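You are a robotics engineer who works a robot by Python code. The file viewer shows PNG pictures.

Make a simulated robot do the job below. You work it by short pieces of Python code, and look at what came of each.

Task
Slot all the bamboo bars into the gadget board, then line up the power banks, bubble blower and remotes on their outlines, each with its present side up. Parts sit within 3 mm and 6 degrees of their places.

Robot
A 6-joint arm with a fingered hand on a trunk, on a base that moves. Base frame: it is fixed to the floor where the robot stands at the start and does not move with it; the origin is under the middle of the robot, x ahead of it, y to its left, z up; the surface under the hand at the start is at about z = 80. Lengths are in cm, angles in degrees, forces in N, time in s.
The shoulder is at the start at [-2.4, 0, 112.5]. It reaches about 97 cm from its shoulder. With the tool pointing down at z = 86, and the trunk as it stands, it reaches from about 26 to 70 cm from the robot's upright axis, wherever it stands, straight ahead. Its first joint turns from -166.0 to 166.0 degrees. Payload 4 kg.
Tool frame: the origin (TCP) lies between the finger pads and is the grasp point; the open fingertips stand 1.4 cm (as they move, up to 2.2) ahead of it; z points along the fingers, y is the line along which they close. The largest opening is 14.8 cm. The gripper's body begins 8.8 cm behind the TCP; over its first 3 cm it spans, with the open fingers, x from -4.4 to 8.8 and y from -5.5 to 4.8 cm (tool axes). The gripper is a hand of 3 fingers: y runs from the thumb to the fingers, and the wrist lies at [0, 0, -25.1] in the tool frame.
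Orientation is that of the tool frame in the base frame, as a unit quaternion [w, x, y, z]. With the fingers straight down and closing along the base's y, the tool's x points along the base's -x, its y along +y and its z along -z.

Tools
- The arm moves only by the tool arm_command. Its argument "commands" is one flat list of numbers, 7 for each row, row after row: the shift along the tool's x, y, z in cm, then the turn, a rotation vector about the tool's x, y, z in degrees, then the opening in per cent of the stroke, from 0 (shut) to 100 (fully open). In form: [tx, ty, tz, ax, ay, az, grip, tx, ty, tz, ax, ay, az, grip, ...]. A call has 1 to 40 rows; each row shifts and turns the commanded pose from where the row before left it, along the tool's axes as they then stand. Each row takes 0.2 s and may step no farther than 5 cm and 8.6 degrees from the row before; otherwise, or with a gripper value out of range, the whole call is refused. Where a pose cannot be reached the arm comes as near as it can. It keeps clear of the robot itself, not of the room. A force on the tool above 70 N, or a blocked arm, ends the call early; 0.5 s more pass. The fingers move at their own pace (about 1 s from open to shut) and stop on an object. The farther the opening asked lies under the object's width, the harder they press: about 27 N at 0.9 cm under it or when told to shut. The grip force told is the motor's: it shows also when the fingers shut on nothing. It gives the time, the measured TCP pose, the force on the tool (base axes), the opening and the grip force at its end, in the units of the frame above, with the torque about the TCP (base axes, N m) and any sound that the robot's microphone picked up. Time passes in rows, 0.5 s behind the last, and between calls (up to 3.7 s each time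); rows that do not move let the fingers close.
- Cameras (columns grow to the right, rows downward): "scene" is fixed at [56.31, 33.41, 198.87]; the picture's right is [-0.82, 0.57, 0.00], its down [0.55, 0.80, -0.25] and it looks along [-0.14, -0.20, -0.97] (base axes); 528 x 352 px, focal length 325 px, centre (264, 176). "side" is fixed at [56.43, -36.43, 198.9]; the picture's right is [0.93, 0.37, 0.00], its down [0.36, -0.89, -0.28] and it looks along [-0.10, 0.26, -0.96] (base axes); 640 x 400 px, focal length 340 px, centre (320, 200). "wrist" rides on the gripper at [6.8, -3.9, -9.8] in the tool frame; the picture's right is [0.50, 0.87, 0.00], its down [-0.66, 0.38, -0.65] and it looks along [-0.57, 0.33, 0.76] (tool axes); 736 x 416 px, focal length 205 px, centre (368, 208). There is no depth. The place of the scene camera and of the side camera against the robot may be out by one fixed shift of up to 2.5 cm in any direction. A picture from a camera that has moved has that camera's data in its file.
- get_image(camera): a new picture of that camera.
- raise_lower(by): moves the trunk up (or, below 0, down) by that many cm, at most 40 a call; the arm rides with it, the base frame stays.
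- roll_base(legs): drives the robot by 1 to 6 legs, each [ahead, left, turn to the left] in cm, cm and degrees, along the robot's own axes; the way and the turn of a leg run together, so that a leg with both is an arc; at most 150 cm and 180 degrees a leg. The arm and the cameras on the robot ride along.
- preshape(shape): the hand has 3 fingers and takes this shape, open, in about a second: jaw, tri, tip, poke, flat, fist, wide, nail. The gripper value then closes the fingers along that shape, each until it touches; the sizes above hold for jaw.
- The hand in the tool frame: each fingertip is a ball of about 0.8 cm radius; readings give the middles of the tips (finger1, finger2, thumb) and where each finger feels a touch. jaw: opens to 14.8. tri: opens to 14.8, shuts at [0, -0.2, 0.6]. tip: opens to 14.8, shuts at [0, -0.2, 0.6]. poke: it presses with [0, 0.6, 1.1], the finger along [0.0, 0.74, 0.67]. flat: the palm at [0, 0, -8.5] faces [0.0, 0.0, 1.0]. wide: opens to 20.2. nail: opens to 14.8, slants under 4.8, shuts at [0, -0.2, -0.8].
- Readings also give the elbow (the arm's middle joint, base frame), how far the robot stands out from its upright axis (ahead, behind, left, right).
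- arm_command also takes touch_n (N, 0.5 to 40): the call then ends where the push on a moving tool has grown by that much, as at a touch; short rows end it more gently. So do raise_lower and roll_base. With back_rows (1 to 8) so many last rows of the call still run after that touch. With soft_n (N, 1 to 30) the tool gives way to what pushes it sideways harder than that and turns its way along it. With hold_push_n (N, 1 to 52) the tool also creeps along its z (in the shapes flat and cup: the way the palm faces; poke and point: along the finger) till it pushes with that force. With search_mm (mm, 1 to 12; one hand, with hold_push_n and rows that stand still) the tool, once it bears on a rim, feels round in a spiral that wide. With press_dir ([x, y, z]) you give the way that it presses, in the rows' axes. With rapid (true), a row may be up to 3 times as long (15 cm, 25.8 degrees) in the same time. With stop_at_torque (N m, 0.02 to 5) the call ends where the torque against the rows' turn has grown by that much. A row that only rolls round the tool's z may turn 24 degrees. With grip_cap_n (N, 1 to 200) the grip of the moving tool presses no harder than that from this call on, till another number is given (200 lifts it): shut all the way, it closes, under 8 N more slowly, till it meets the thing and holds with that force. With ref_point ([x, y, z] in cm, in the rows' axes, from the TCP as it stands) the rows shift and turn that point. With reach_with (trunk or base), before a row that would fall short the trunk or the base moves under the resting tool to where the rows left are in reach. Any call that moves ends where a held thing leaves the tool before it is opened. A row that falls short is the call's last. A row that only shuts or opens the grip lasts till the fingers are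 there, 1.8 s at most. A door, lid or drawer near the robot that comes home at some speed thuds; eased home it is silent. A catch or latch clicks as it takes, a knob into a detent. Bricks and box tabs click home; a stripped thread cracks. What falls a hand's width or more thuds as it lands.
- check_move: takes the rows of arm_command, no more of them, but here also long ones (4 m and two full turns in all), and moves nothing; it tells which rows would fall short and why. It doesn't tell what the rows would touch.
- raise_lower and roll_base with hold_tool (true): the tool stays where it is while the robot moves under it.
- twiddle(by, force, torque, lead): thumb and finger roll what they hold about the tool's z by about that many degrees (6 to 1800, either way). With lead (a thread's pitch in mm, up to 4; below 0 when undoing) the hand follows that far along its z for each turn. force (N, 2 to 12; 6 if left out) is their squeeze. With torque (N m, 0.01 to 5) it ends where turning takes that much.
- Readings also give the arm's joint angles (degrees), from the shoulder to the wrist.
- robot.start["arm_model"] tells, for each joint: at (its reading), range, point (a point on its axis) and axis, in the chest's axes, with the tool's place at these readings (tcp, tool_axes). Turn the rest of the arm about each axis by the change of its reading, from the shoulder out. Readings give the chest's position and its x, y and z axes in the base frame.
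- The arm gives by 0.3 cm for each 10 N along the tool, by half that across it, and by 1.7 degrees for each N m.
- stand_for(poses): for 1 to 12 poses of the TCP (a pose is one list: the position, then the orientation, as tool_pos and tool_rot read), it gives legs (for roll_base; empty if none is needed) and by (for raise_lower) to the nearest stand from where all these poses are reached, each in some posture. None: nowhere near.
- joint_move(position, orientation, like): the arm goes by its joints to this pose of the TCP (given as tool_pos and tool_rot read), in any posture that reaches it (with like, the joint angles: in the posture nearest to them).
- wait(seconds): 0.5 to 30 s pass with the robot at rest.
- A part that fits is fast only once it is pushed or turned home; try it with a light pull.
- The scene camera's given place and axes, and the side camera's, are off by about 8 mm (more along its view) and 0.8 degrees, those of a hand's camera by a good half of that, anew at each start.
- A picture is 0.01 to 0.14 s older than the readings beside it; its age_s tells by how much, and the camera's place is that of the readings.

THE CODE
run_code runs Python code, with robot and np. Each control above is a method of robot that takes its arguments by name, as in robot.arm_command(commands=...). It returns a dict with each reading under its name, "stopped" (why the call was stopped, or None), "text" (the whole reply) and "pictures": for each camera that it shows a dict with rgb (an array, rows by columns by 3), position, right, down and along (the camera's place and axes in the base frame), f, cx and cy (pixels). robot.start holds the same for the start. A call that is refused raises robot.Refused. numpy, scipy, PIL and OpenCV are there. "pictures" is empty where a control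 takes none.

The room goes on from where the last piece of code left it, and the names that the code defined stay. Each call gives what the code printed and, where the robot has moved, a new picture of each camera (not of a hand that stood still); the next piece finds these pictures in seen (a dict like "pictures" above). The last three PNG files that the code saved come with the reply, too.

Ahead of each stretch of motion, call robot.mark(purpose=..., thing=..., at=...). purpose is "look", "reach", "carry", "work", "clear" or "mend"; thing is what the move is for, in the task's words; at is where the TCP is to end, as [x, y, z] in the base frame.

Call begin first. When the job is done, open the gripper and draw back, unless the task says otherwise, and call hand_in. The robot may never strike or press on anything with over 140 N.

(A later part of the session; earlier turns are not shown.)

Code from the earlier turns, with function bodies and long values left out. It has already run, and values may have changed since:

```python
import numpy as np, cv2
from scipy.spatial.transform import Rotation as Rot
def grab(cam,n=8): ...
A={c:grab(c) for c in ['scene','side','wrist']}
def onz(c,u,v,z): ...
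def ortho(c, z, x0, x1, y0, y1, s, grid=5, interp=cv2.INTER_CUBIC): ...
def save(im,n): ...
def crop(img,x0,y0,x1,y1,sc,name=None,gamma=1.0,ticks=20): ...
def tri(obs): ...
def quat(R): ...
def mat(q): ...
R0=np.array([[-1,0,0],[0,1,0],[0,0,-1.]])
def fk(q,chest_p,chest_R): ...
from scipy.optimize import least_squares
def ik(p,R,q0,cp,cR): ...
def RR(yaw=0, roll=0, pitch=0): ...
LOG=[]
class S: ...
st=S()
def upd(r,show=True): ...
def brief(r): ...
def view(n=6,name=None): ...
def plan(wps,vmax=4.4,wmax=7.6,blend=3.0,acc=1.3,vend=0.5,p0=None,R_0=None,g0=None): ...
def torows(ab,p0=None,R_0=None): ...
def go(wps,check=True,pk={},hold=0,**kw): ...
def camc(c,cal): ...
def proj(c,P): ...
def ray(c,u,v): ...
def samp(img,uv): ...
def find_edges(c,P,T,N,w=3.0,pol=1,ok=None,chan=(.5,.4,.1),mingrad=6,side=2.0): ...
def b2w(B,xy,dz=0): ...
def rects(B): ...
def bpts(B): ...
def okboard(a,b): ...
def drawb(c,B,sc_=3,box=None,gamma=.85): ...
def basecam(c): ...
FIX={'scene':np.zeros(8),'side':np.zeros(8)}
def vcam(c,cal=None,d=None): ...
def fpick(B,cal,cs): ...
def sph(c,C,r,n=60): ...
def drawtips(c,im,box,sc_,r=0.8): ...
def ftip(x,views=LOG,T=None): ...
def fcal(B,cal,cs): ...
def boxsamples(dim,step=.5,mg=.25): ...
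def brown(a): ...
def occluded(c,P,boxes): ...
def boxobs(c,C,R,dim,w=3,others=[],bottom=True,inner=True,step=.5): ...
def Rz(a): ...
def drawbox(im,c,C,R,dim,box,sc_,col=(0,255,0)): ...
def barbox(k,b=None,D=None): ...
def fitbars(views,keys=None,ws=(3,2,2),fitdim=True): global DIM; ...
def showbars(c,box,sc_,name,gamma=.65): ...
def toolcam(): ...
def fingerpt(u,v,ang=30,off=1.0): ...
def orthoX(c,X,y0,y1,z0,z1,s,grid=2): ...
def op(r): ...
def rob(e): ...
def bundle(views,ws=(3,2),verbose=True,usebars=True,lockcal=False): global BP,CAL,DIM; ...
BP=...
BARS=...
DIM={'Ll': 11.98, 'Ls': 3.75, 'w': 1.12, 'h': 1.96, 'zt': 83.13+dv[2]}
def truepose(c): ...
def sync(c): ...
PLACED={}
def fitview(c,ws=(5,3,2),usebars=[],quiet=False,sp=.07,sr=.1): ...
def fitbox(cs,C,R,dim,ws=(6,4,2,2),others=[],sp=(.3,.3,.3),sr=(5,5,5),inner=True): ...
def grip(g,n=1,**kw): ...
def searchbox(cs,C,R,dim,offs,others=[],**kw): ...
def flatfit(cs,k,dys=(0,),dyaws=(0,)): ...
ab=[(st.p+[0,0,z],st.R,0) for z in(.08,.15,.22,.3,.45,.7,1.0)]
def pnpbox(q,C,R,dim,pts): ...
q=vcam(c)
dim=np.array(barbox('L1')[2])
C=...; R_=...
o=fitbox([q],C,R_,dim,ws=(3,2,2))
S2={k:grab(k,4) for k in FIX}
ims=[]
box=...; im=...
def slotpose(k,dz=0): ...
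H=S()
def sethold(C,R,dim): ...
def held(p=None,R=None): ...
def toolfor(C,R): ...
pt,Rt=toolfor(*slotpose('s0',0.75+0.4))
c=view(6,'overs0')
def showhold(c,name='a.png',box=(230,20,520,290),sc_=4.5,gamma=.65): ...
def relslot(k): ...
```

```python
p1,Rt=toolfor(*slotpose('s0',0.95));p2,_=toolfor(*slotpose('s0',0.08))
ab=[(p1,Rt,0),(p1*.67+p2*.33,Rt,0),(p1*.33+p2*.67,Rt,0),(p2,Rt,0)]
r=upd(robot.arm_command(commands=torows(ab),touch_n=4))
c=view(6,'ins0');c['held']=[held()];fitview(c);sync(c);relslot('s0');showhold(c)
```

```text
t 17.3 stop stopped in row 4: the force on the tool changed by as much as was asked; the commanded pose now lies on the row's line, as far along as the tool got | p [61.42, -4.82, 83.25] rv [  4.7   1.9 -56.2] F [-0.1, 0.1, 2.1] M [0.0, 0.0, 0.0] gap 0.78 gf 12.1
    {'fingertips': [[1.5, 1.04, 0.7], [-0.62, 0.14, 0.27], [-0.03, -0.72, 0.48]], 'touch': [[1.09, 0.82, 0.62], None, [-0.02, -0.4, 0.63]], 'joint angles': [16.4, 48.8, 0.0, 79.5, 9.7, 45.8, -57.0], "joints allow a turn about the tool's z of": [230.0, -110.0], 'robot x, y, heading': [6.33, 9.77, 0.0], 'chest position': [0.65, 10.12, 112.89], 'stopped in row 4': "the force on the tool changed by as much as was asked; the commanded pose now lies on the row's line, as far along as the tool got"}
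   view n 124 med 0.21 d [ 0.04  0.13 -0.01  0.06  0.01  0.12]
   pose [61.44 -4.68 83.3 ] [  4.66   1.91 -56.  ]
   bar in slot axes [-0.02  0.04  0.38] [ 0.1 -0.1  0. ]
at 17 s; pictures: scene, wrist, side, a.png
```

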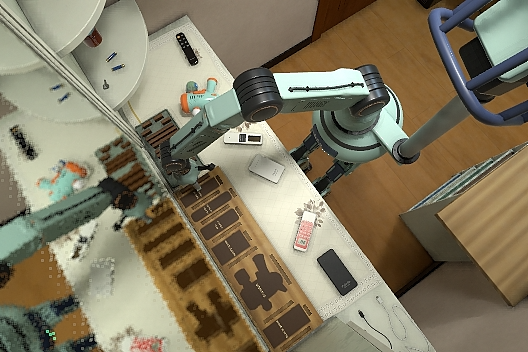

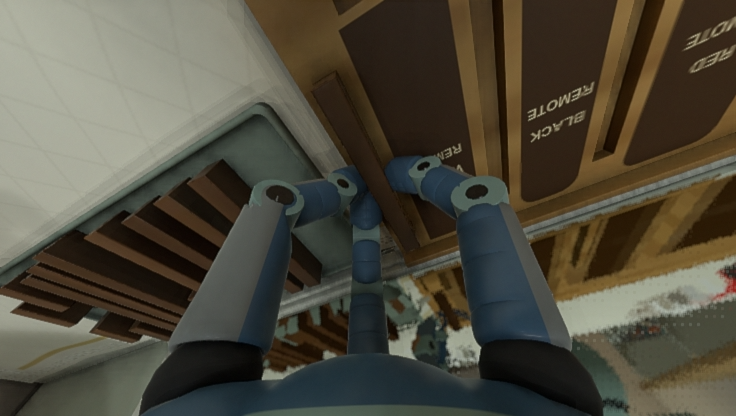

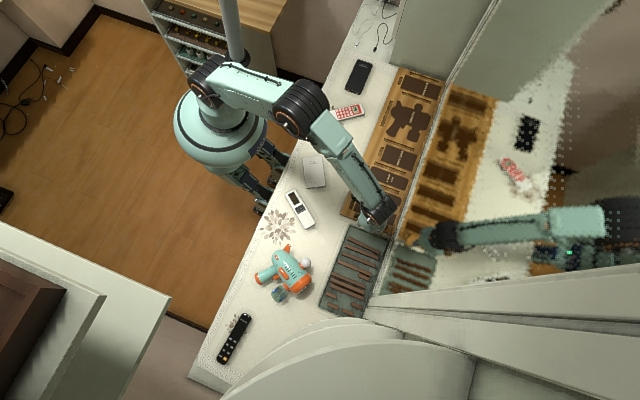

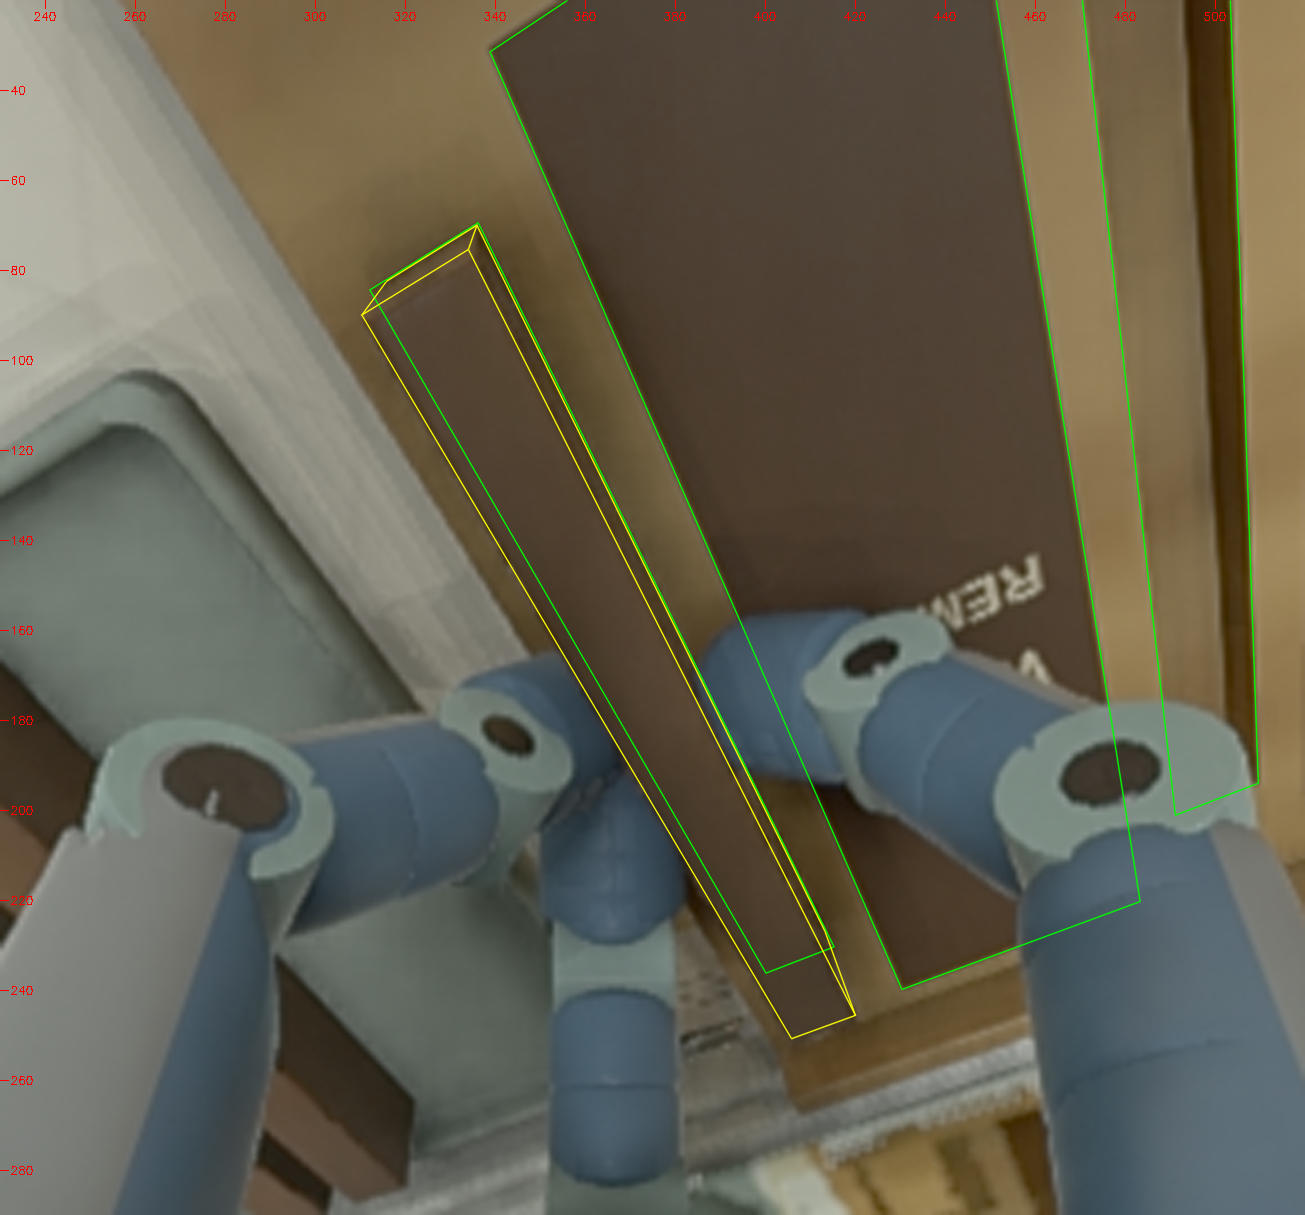

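```python
for c in (LOG[-1],LOG[-2],LOG[3],LOG[2]):
    q=vcam(c)
    for k in('s1','s2'):
        ds=np.arange(-.3,1.5,.05)
        xs=np.linspace(61,66,25)
        P=np.array([[b2w(BP,[x,BP[k]+BP['sw']/2],-d) for x in xs] for d in ds])
        uv=proj(q,P);okk=(uv[...,0].max(0)<730)&(uv[...,1].min(0)>3)
        if okk.sum()<3: continue
        print(c['name'],k,np.median(samp(c['rgb'],uv[:,okk])[...,0],1).round(0).astype(int).tolist())
print(ds.round(2))
save(crop(LOG[-1]['rgb'],480,0,736,220,6,gamma=.5),'a.png')
```

```text
ins0 s1 [111, 111, 113, 114, 112, 97, 74, 53, 43, 37, 37, 38, 37, 37, 36, 35, 34, 33, 31, 29, 35, 42, 58, 73, 79, 82, 82, 81, 81, 82, 82, 83, 84, 85, 87, 87]
ins0 s2 [125, 125, 125, 126, 125, 120, 90, 56, 46, 46, 44, 43, 41, 41, 40, 40, 39, 39, 38, 34, 32, 46, 73, 86, 89, 89, 91, 92, 94, 94, 95, 105, 120, 124, 124, 123]
overs0 s1 [113, 113, 113, 114, 113, 101, 78, 58, 44, 39, 37, 38, 37, 36, 36, 36, 34, 33, 32, 31, 35, 43, 56, 72, 80, 83, 83, 84, 84, 85, 85, 85, 86, 87, 88, 88]
overs0 s2 [128, 129, 128, 129, 129, 123, 92, 59, 47, 46, 45, 43, 43, 41, 41, 40, 40, 39, 38, 35, 33, 47, 74, 88, 91, 92, 95, 97, 99, 100, 100, 100, 105, 119, 127, 127]
overL1 s1 [122, 122, 123, 123, 124, 121, 91, 57, 44, 43, 42, 40, 39, 37, 36, 36, 36, 35, 34, 31, 31, 36, 56, 78, 85, 85, 86, 88, 91, 92, 94, 95, 95, 97, 98, 99]
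in1 s1 [117, 115, 113, 109, 104, 95, 87, 77, 68, 59, 51, 43, 37, 34, 33, 32, 34, 38, 43, 50, 57, 64, 71, 79, 85, 88, 90, 92, 94, 95, 95, 95, 95, 95, 95, 95]
in1 s2 [123, 122, 120, 116, 111, 101, 90, 79, 68, 56, 48, 42, 37, 35, 34, 34, 37, 41, 46, 53, 60, 68, 74, 81, 85, 89, 91, 93, 94, 96, 97, 101, 104, 108, 111, 117]
[-0.3  -0.25 -0.2  -0.15 -0.1  -0.05 -0.    0.05  0.1   0.15  0.2   0.25
  0.3   0.35  0.4   0.45  0.5   0.55  0.6   0.65  0.7   0.75  0.8   0.85
  0.9   0.95  1.    1.05  1.1   1.15  1.2   1.25  1.3   1.35  1.4   1.45]
at 17 s; pictures: a.png
```

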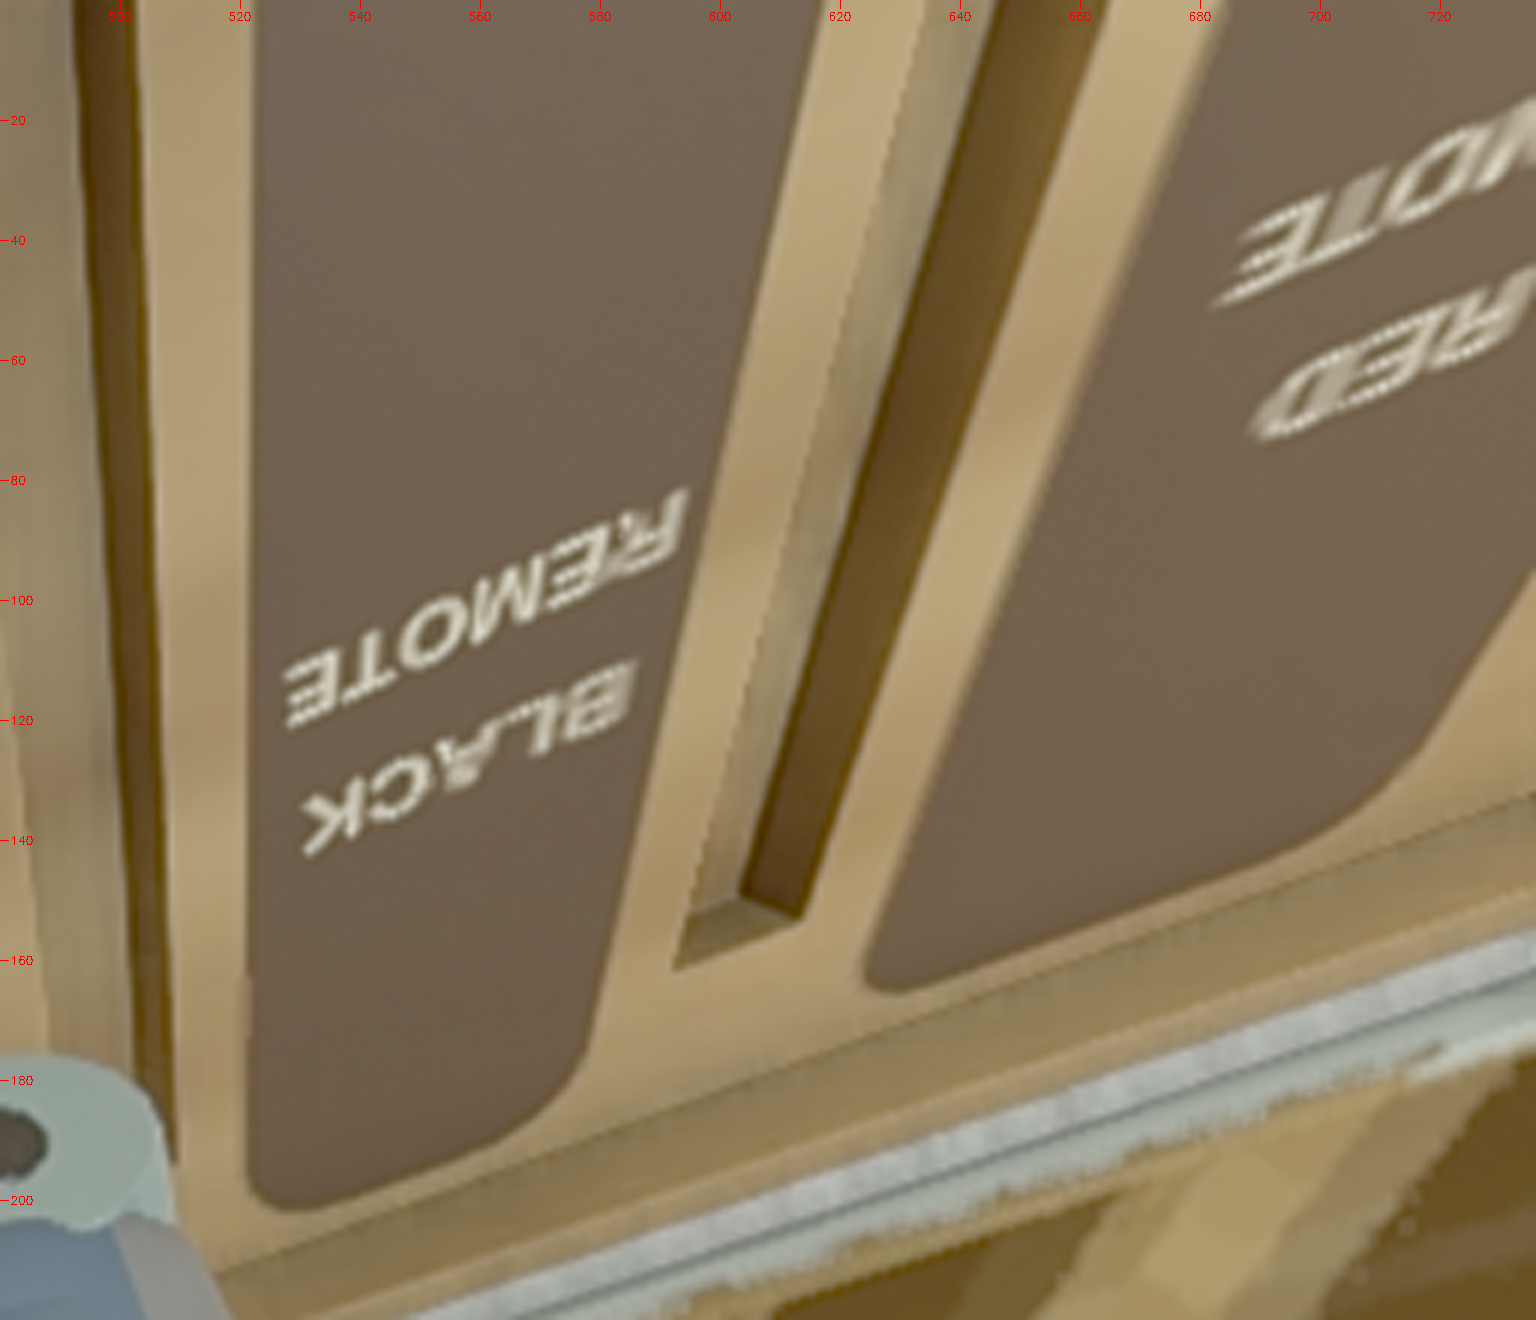

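```python
c=LOG[-1];c2=grab('wrist',16)
a=crop(c2['rgb'],295,50,375,130,10,gamma=.5,ticks=10);b=crop(c2['rgb'],370,190,450,270,10,gamma=.5,ticks=10)
save(np.hstack([a,b]),'a.png')
c1=LOG[-2]
a=crop(c1['rgb'],295,50,375,130,10,gamma=.5,ticks=10);b=crop(c1['rgb'],370,190,450,270,10,gamma=.5,ticks=10)
save(np.hstack([a,b]),'b.png')
```

```text
at 17 s; pictures: a.png, b.png
```

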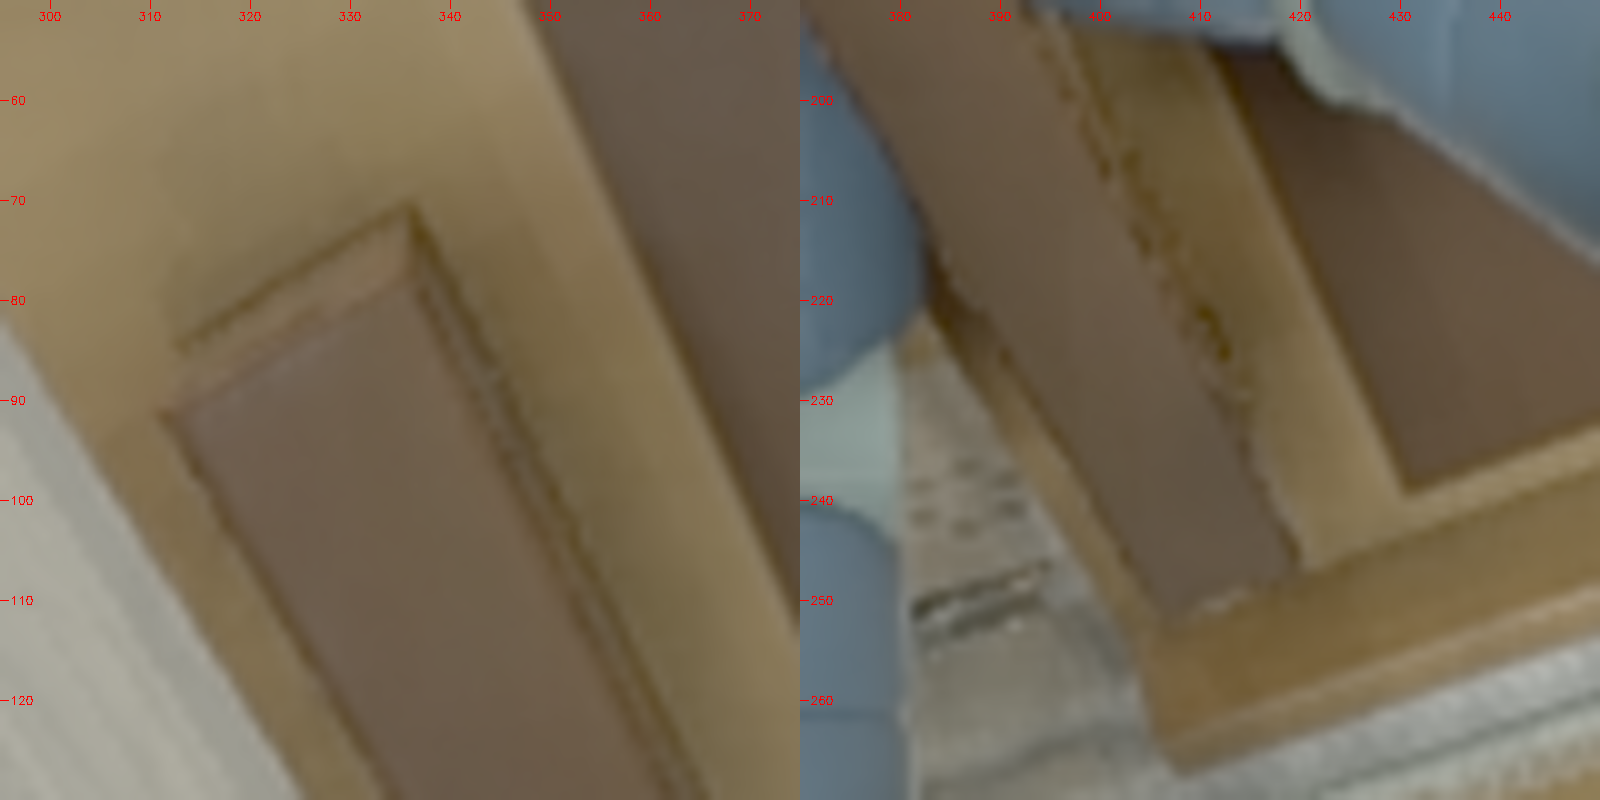

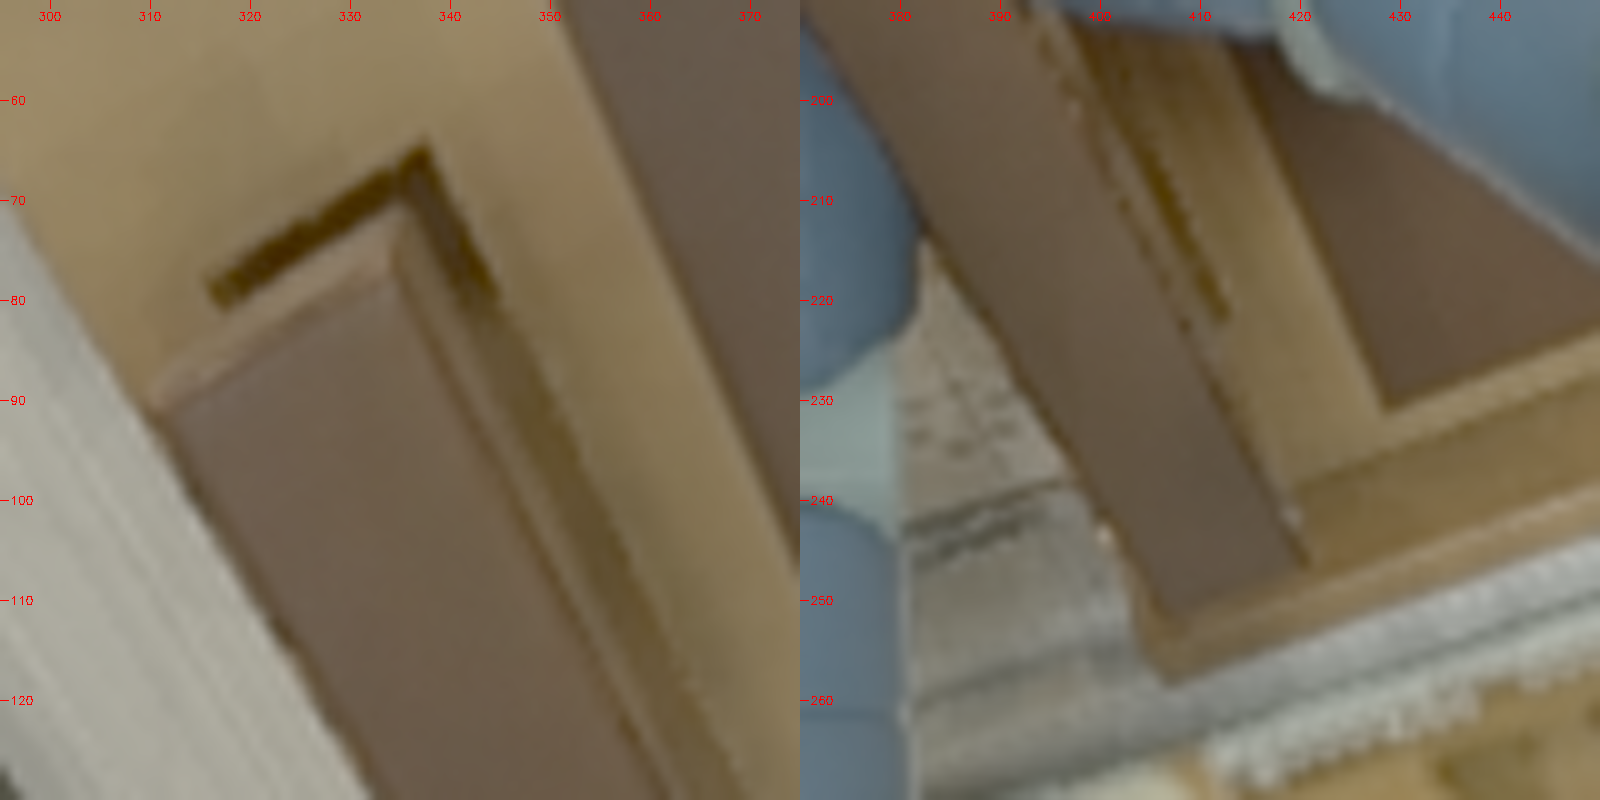

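```python
ab=[(st.p+[0,0,-z],st.R,0) for z in(.15,.3,.45,.6,.6,.6)]
r=upd(robot.arm_command(commands=torows(ab),touch_n=10));print(r['text'])
c=view(6,'ins0b');c['held']=[held()];fitview(c);sync(c);relslot('s0');showhold(c)
```

```text
t 18.6 stop stopped in row 4: the force on the tool changed by as much as was asked; the commanded pose now lies on the row's line, as far along as the tool got | p [61.41, -4.81, 83.22] rv [  4.7   1.9 -56.1] F [0.2, -0.3, 3.1] M [0.0, 0.02, 0.01] gap 0.8 gf 11.8
    {'fingertips': [[1.5, 1.04, 0.7], [-0.62, 0.14, 0.27], [-0.03, -0.72, 0.48]], 'touch': [[1.15, 0.85, 0.65], None, [-0.07, -0.34, 0.52]], 'joint angles': [16.4, 48.8, 0.0, 79.5, 9.7, 45.7, -57.0], "joints allow a turn about the tool's z of": [230.0, -110.0], 'robot x, y, heading': [6.33, 9.77, 0.0], 'chest position': [0.64, 10.12, 112.89], 'stopped in row 4': "the force on the tool changed by as much as was asked; the commanded pose now lies on the row's line, as far along as the tool got"}
time_s: 18.6
tool_pos: [61.41, -4.81, 83.22]
tool_rot: [-0.016, 0.47, 0.882, 0.039]
contact_force: [0.2, -0.3, 3.1]
moment: [0.0, 0.02, 0.01]
finger_gap: 0.8
finger_force: 11.8
shape: jaw
fingertips: [[1.5, 1.04, 0.7], [-0.62, 0.14, 0.27], [-0.03, -0.72, 0.48]]
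touch: [[1.15, 0.85, 0.65], -, [-0.07, -0.34, 0.52]]
joint angles: [16.4, 48.8, 0.0, 79.5, 9.7, 45.7, -57.0]
elbow: [35.54, 1.31, 130.26]
joints allow a turn about the tool's z of: [230.0, -110.0]
trunk travel left (down, up): [-27.5, 4.2]
robot x, y, heading: [6.33, 9.77, 0.0]
stands out: [60.9, 27.8, 35.1, 26.0]
chest position: [0.64, 10.12, 112.89]
chest axes: [[0.9912, 0.0, -0.132], [0.0, 1.0, -0.0001], [0.132, 0.0001, 0.9912]]
stopped in row 4: the force on the tool changed by as much as was asked; the commanded pose now lies on the row's line, as far along as the tool got
   view n 124 med 0.2 d [0.04 0.11 0.01 0.05 0.04 0.05]
   pose [61.43 -4.68 83.29] [  4.64   1.93 -55.98]
   bar in slot axes [-0.03  0.04  0.37] [ 0.1 -0.1  0. ]
at 19 s; pictures: scene, wrist, side, a.png
```

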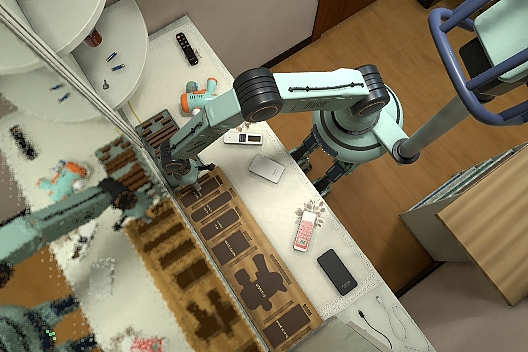

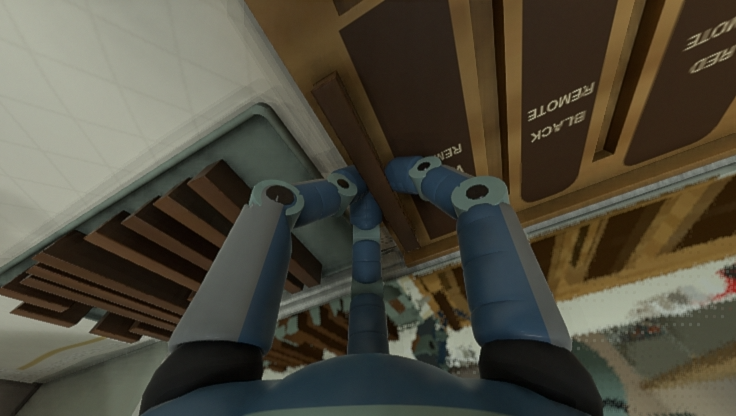

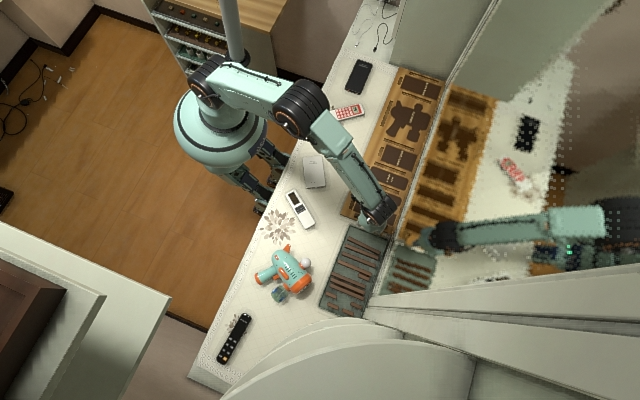

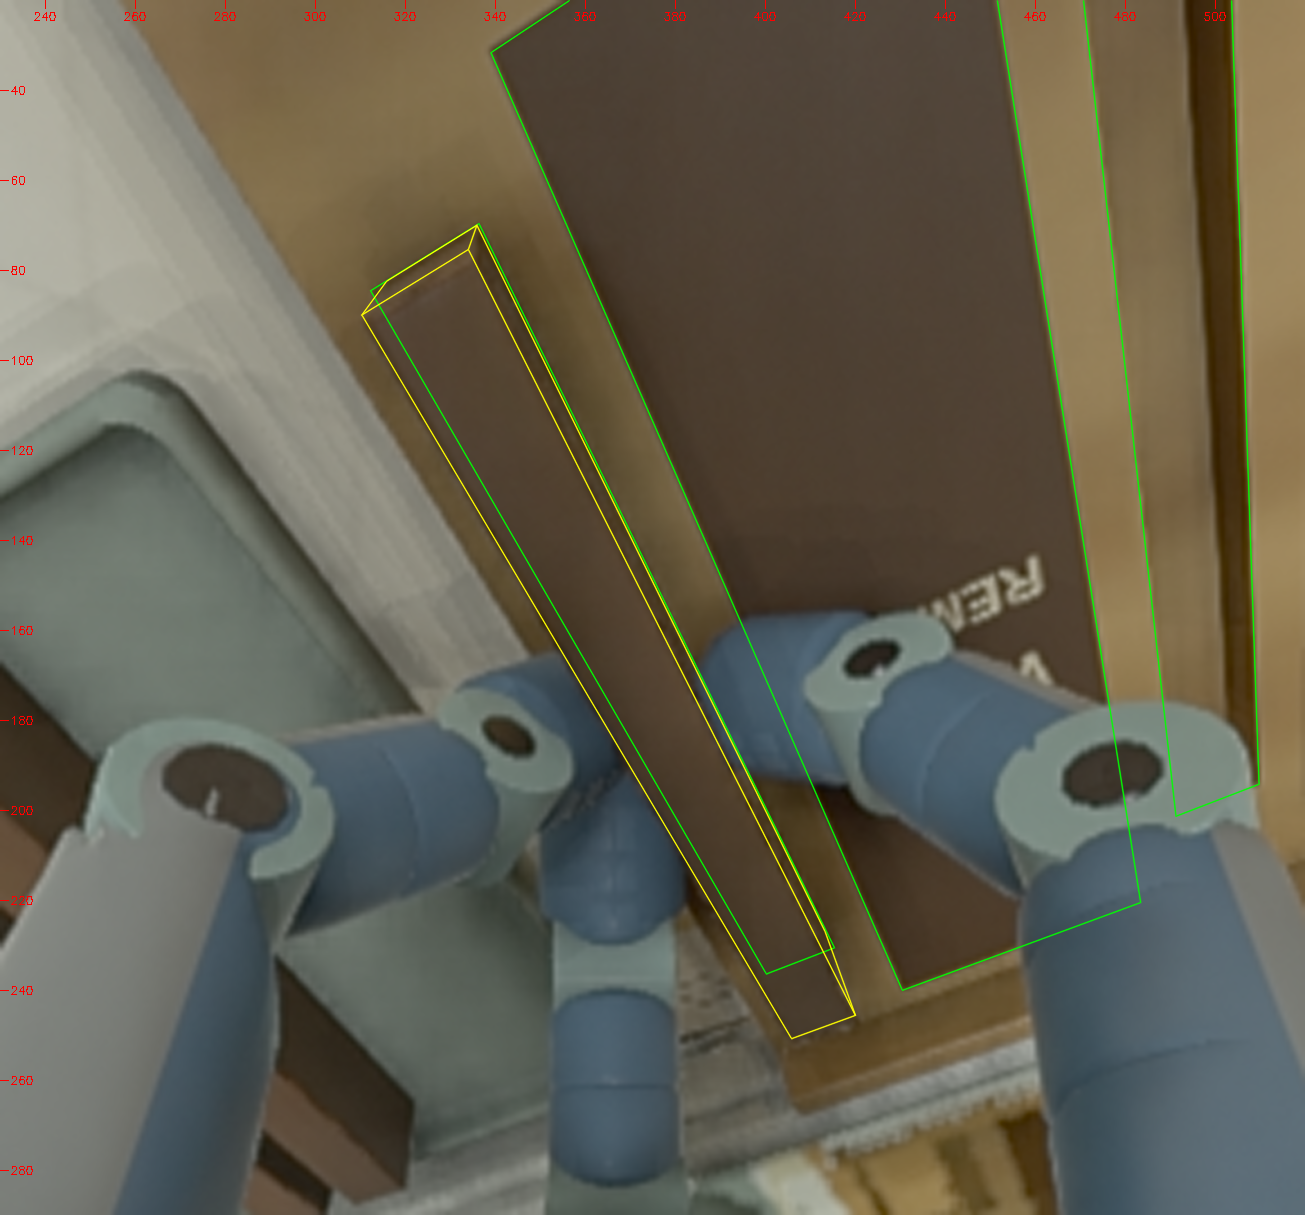

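```python
robot.mark(purpose='clear',thing='first long bamboo bar',at=[61.6,-6.5,86.5])
b=BARS['L2']
ab=[(st.p+[0,0,.05],st.R,22)]+plan([(st.p+[0,0,2.2],None,22),((61.7,-6.5,86.5),RR(-60,0),22)],g0=22,vmax=2,blend=1.2)
r=upd(robot.arm_command(commands=torows(ab)));st.grip=22
PLACED['s0']=slotpose('s0')+((DIM['Ll'],DIM['w'],DIM['h']),)
del BARS['L1']
for c in LOG:
    if 'bars' in c: c['bars']=[k for k in c['bars'] if k not in('L1','L2')]
c=view(8,'afters0');fitview(c,usebars=['L3','L4','L5']);sync(c)
q=vcam(c);box=(280,0,560,260);im=drawb(q,BP,5,box,.55);drawbox(im,q,*PLACED['s0'],box,5,(255,255,0));save(im,'a.png')
save(crop(c['rgb'],*box,5,gamma=.55),'b.png')
```

```text
t 21.4 stop None | p [61.65, -6.63, 86.41] rv [  0.1   0.4 -60.2] F [0.1, -0.1, -0.4] M [-0.02, 0.05, -0.02] gap 3.32 gf 0.0
    {'fingertips': [[2.05, 1.28, 0.66], [-2.19, 1.14, 0.6], [0.03, -2.43, 0.6]], 'joint angles': [16.3, 46.1, 0.0, 78.5, 3.2, 48.4, -48.1], "joints allow a turn about the tool's z of": [220.0, -120.0], 'robot x, y, heading': [6.33, 9.77, 0.0], 'chest position': [0.67, 10.11, 112.89]}
   view n 188 med 0.24 d [-0.03  0.12 -0.02 -0.02  0.03  0.06]
   pose [61.67 -6.51 86.46] [ 6.000e-02  3.900e-01 -6.002e+01]
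at 21 s; pictures: scene, wrist, side, a.png, b.png
```

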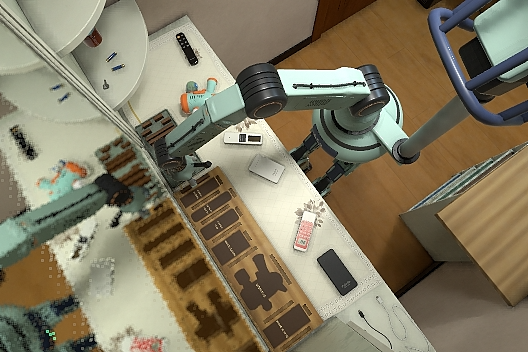

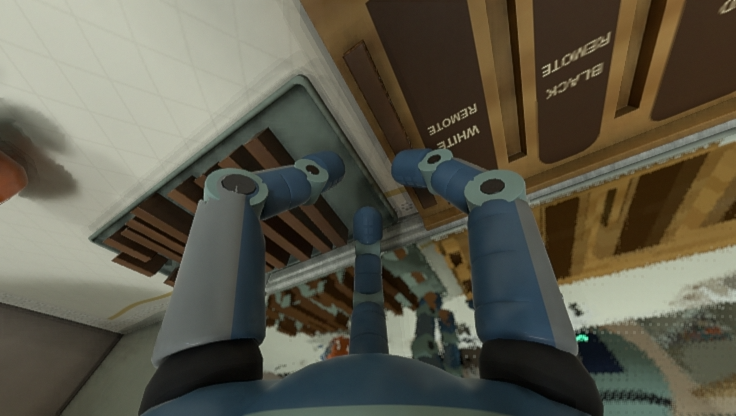

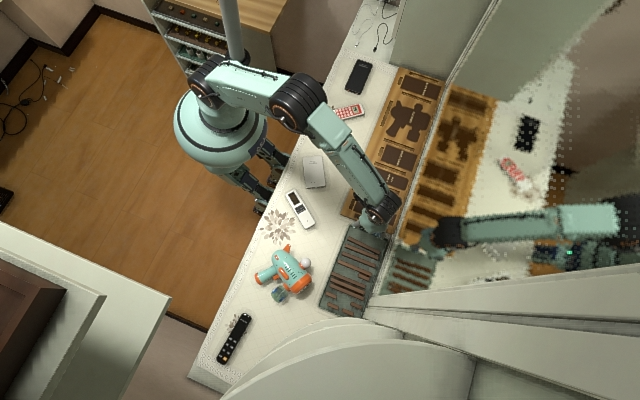

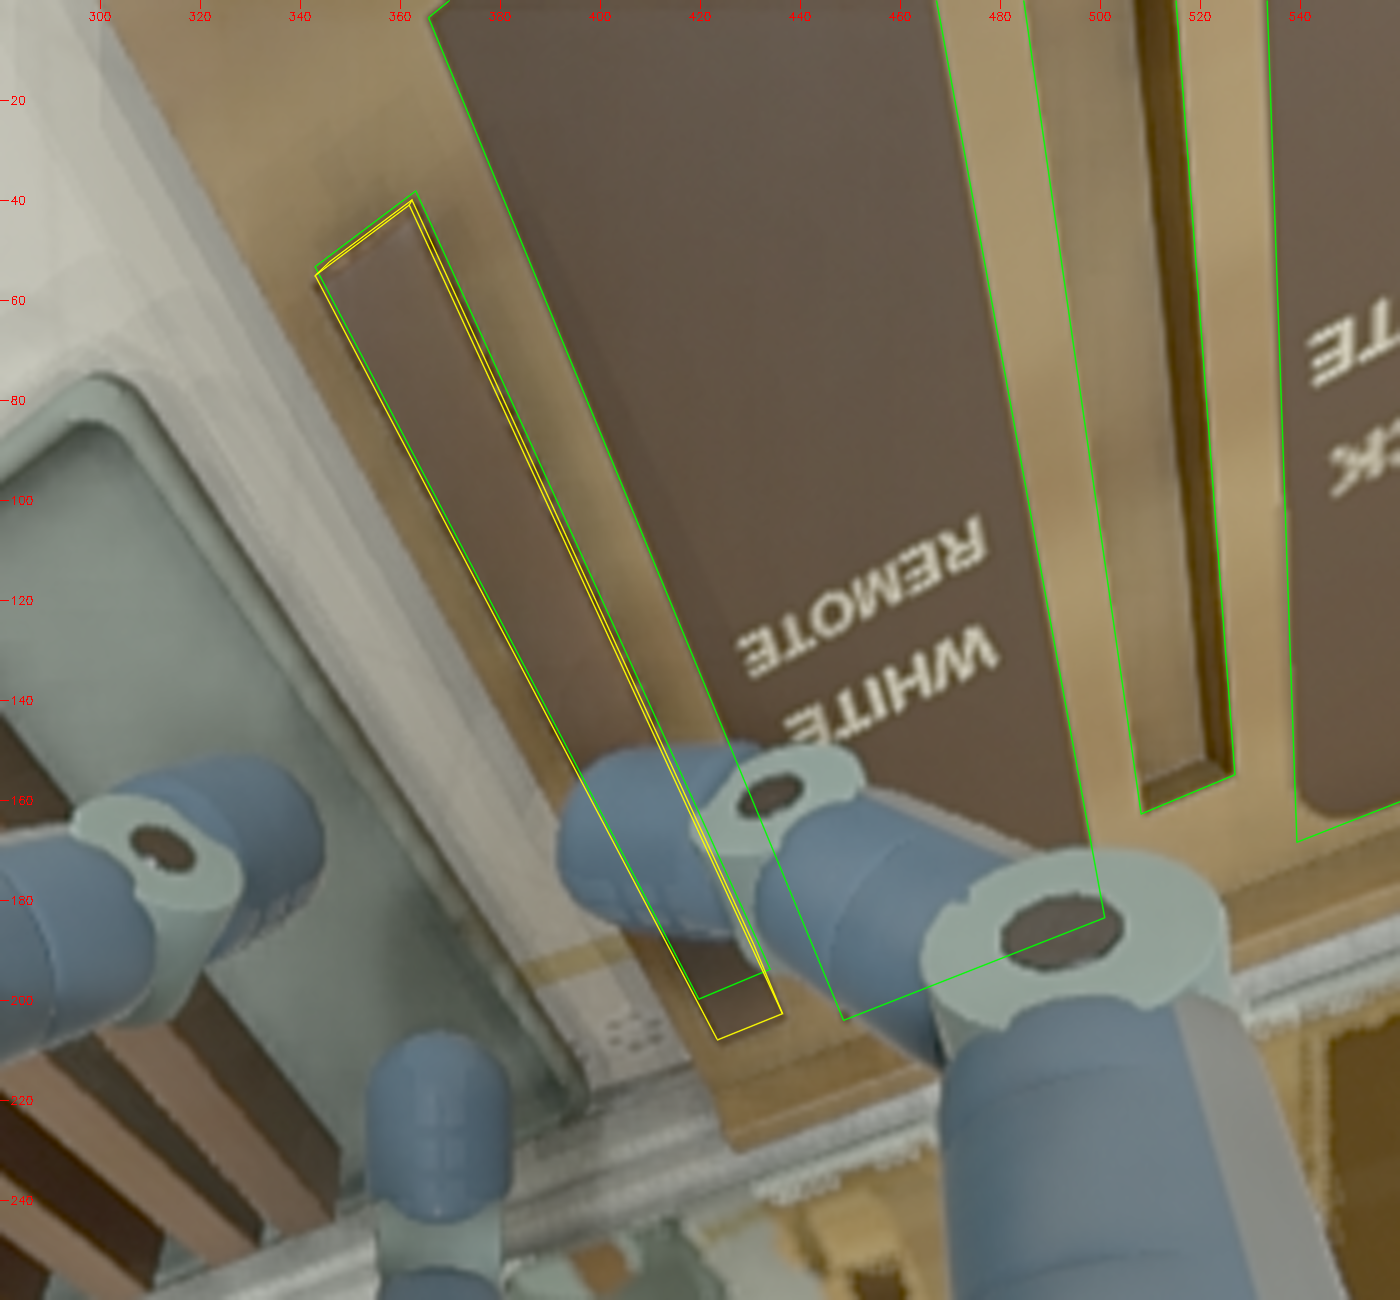

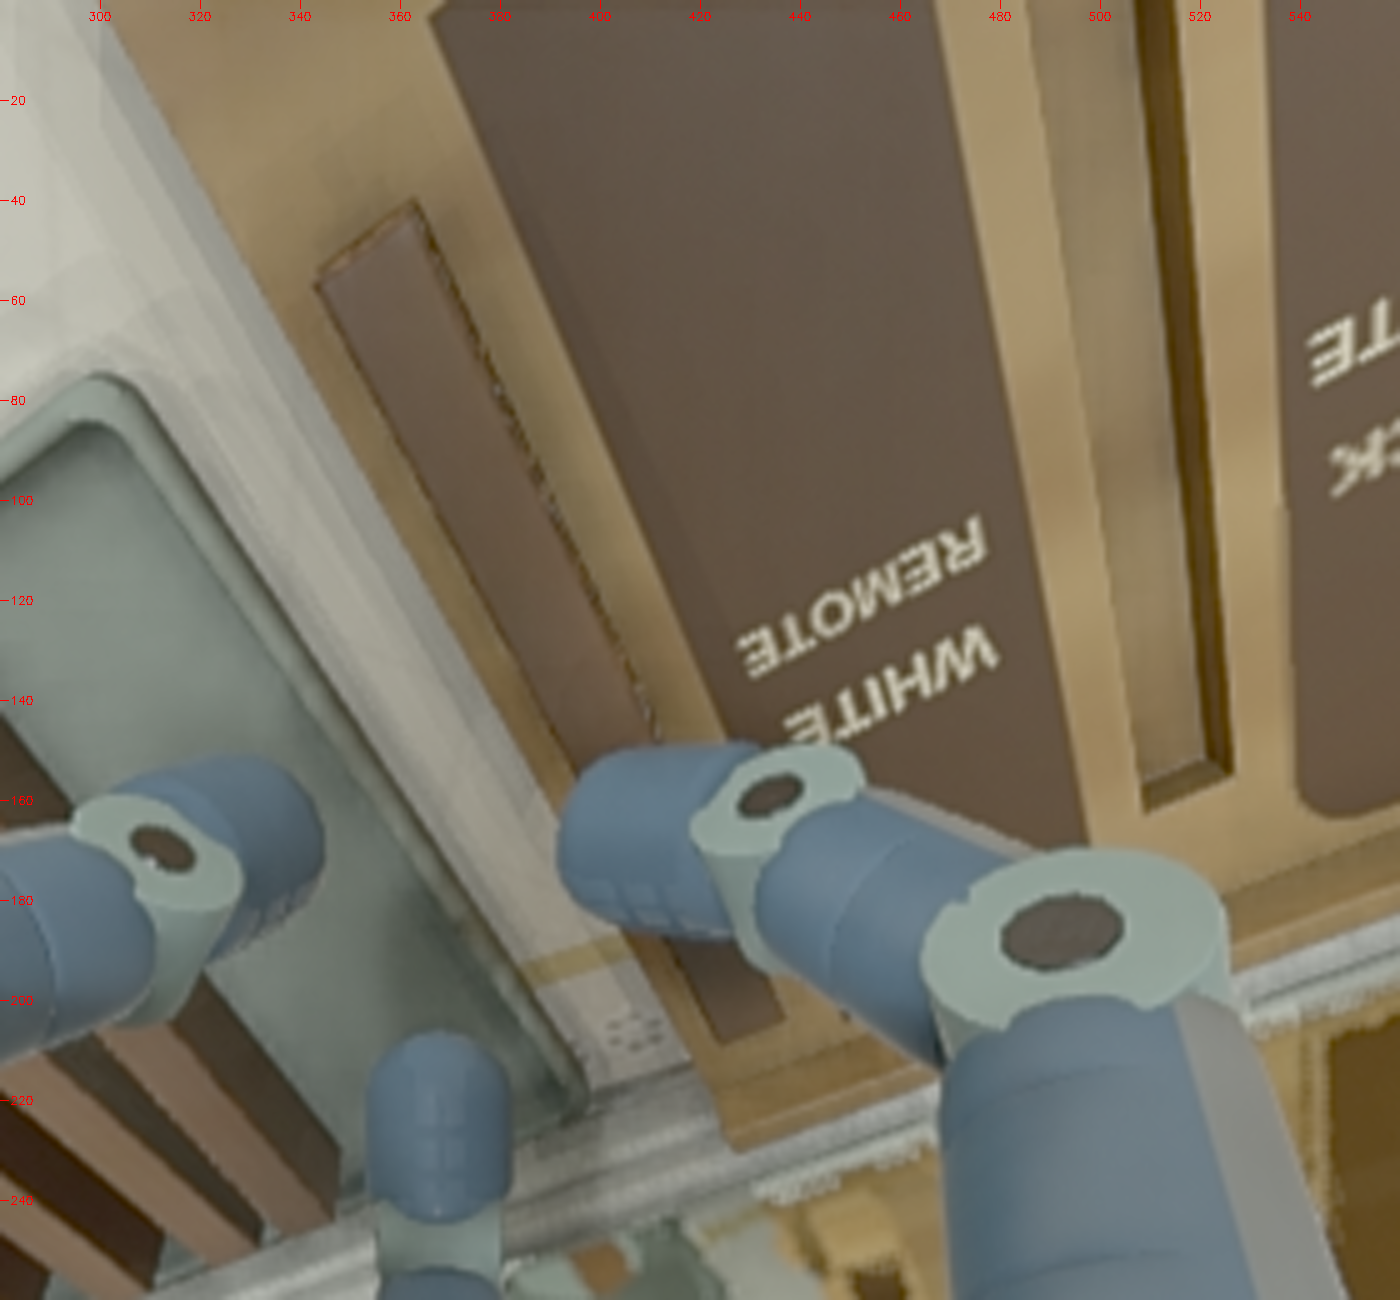

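```python
def topfit(q,pts,C,R,dim):
    def f(x): 
        R2=R@Rz(x[3]);return np.concatenate([proj(q,C+R@x[:3]+R2@(np.array(u)*dim/2))-p for u,p in pts])
    r=least_squares(f,np.zeros(4));print(r.x.round(2),r.fun.round(1))
U4=[(-1,-1,1),(-1,1,1),(1,-1,1),(1,1,1)]
C,R_,dim=PLACED['s0'];dim=np.array(dim)
topfit(vcam(LOG[-1]),list(zip(U4,[(343.3,56.8),(361.8,43),(424.2,208.5),(437,204.3)])),C,R_,dim)
topfit(vcam(LOG[-3]),list(zip(U4,[(311,91),(335.5,76.5),(406.5,252.3),(420.3,246.3)])),C,R_,dim)
c=LOG[-1]
flatfit([vcam(c)],'L2')
showbars(c,(80,100,400,300),5,'a.png',gamma=.6)
```

```text
[ 0.06 -0.01  0.07  0.19] [-0.1  0.2  0.2 -0.1 -0.2  0.5  0.1 -0.5]
[ 0.02  0.05  0.47 -0.15] [ 0.3  0.  -0.3 -0.  -0.2 -0.4  0.2  0.4]
   L2 [ 62.34 -12.85  -4.74] (58, 0.1258694363115956)
at 21 s; pictures: a.png
```

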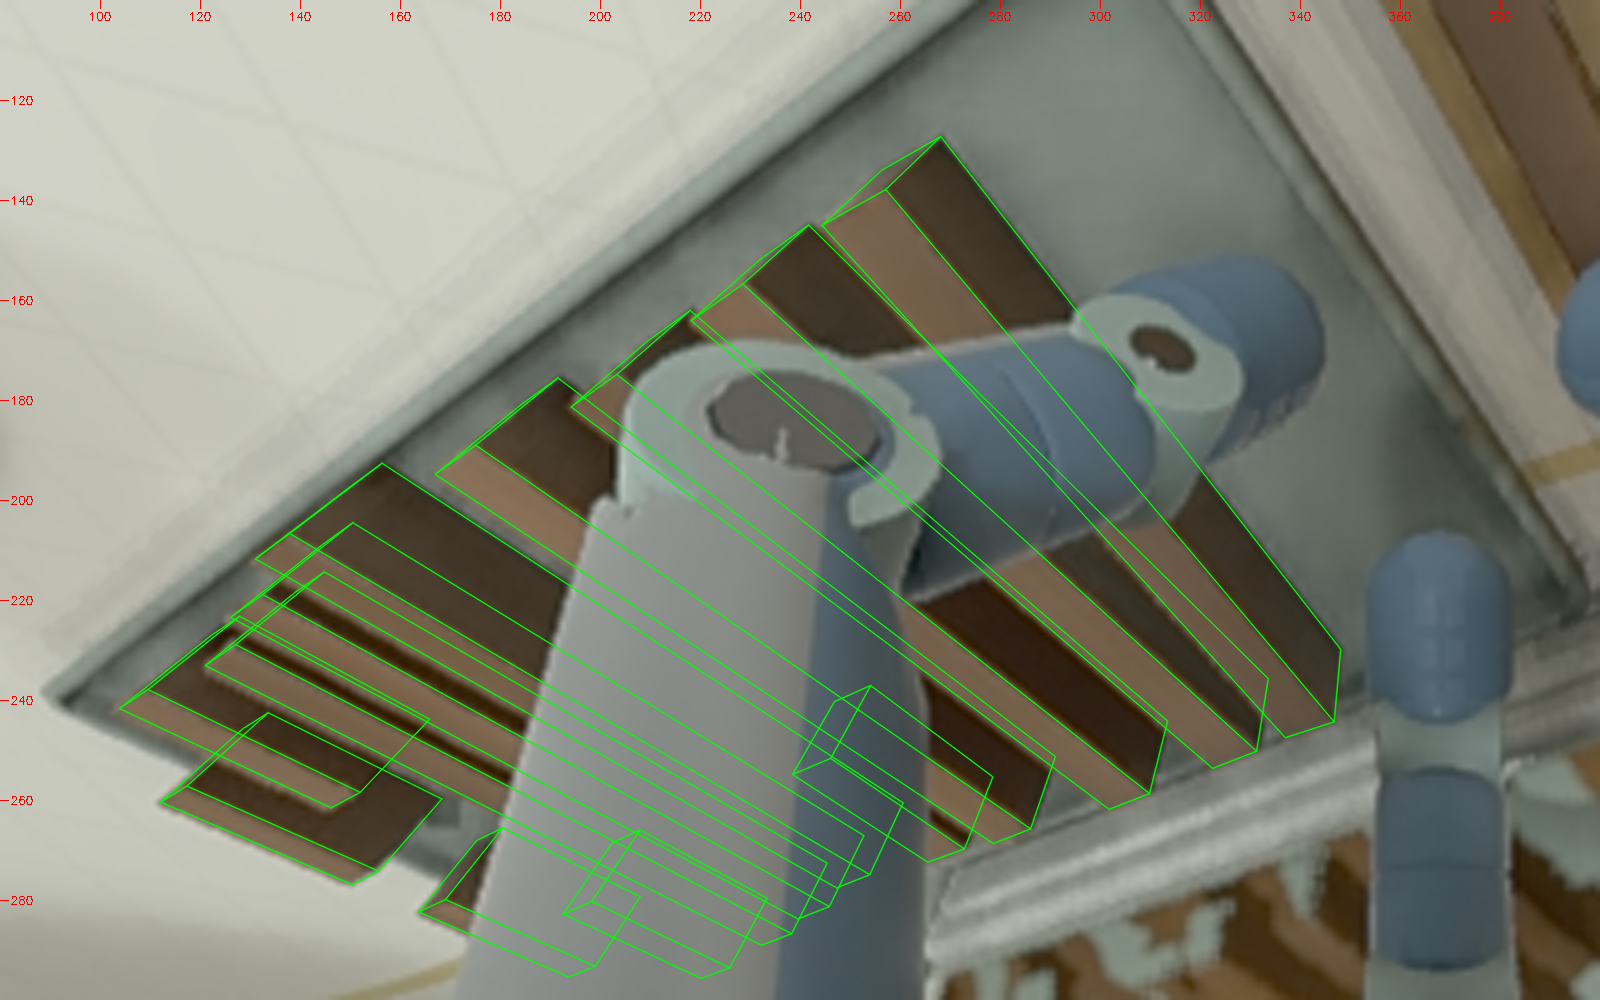

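```python
def barframe(b,dx,dy,z): 
    g=np.array([b[0],b[1],0])+Rz(b[2])@[dx,dy,0];g[2]=z;return g
b=BARS['L2']
robot.mark(purpose='reach',thing='second long bamboo bar',at=[61.0,-12.0,82.7])
r=go([(barframe(b,-1.3,.09,85.3),RR(-60+b[2]),22),(barframe(b,-1.3,.09,84.5),None,22)],pk=dict(vmax=3,blend=1.5))
c=view(6,'overL2');fitview(c,usebars=['L2','L3','L4','L5']);sync(c)
print([(st.p+st.R@t).round(2) for t in c['tips']])
```

```text
t 22.6 stop None | p [60.94, -12.7, 84.53] rv [ -0.2  -0.4 -64.7] F [-0.4, 0.1, -0.2] M [0.02, -0.02, -0.02] gap 3.32 gf 0.0
    {'fingertips': [[2.05, 1.28, 0.66], [-2.19, 1.14, 0.6], [0.03, -2.43, 0.6]], 'joint angles': [21.6, 49.7, 0.0, 75.2, 3.3, 47.8, -48.9], "joints allow a turn about the tool's z of": [220.0, -120.0], 'robot x, y, heading': [6.33, 9.77, 0.0], 'chest position': [0.68, 10.11, 112.89]}
    rows 5 err [-0.11 -0.05  0.03] [-0.38 -0.17  0.06]
   view n 156 med 0.24 d [-0.01  0.13 -0.01 -0.24  0.07  0.06]
   pose [ 60.95 -12.57  84.5 ] [ -0.54  -0.41 -64.63]
[array([ 61.22, -10.18,  83.81]), array([ 62.92, -14.07,  83.92]), array([ 58.74, -13.59,  83.91])]
at 23 s; pictures: scene, wrist, side
```

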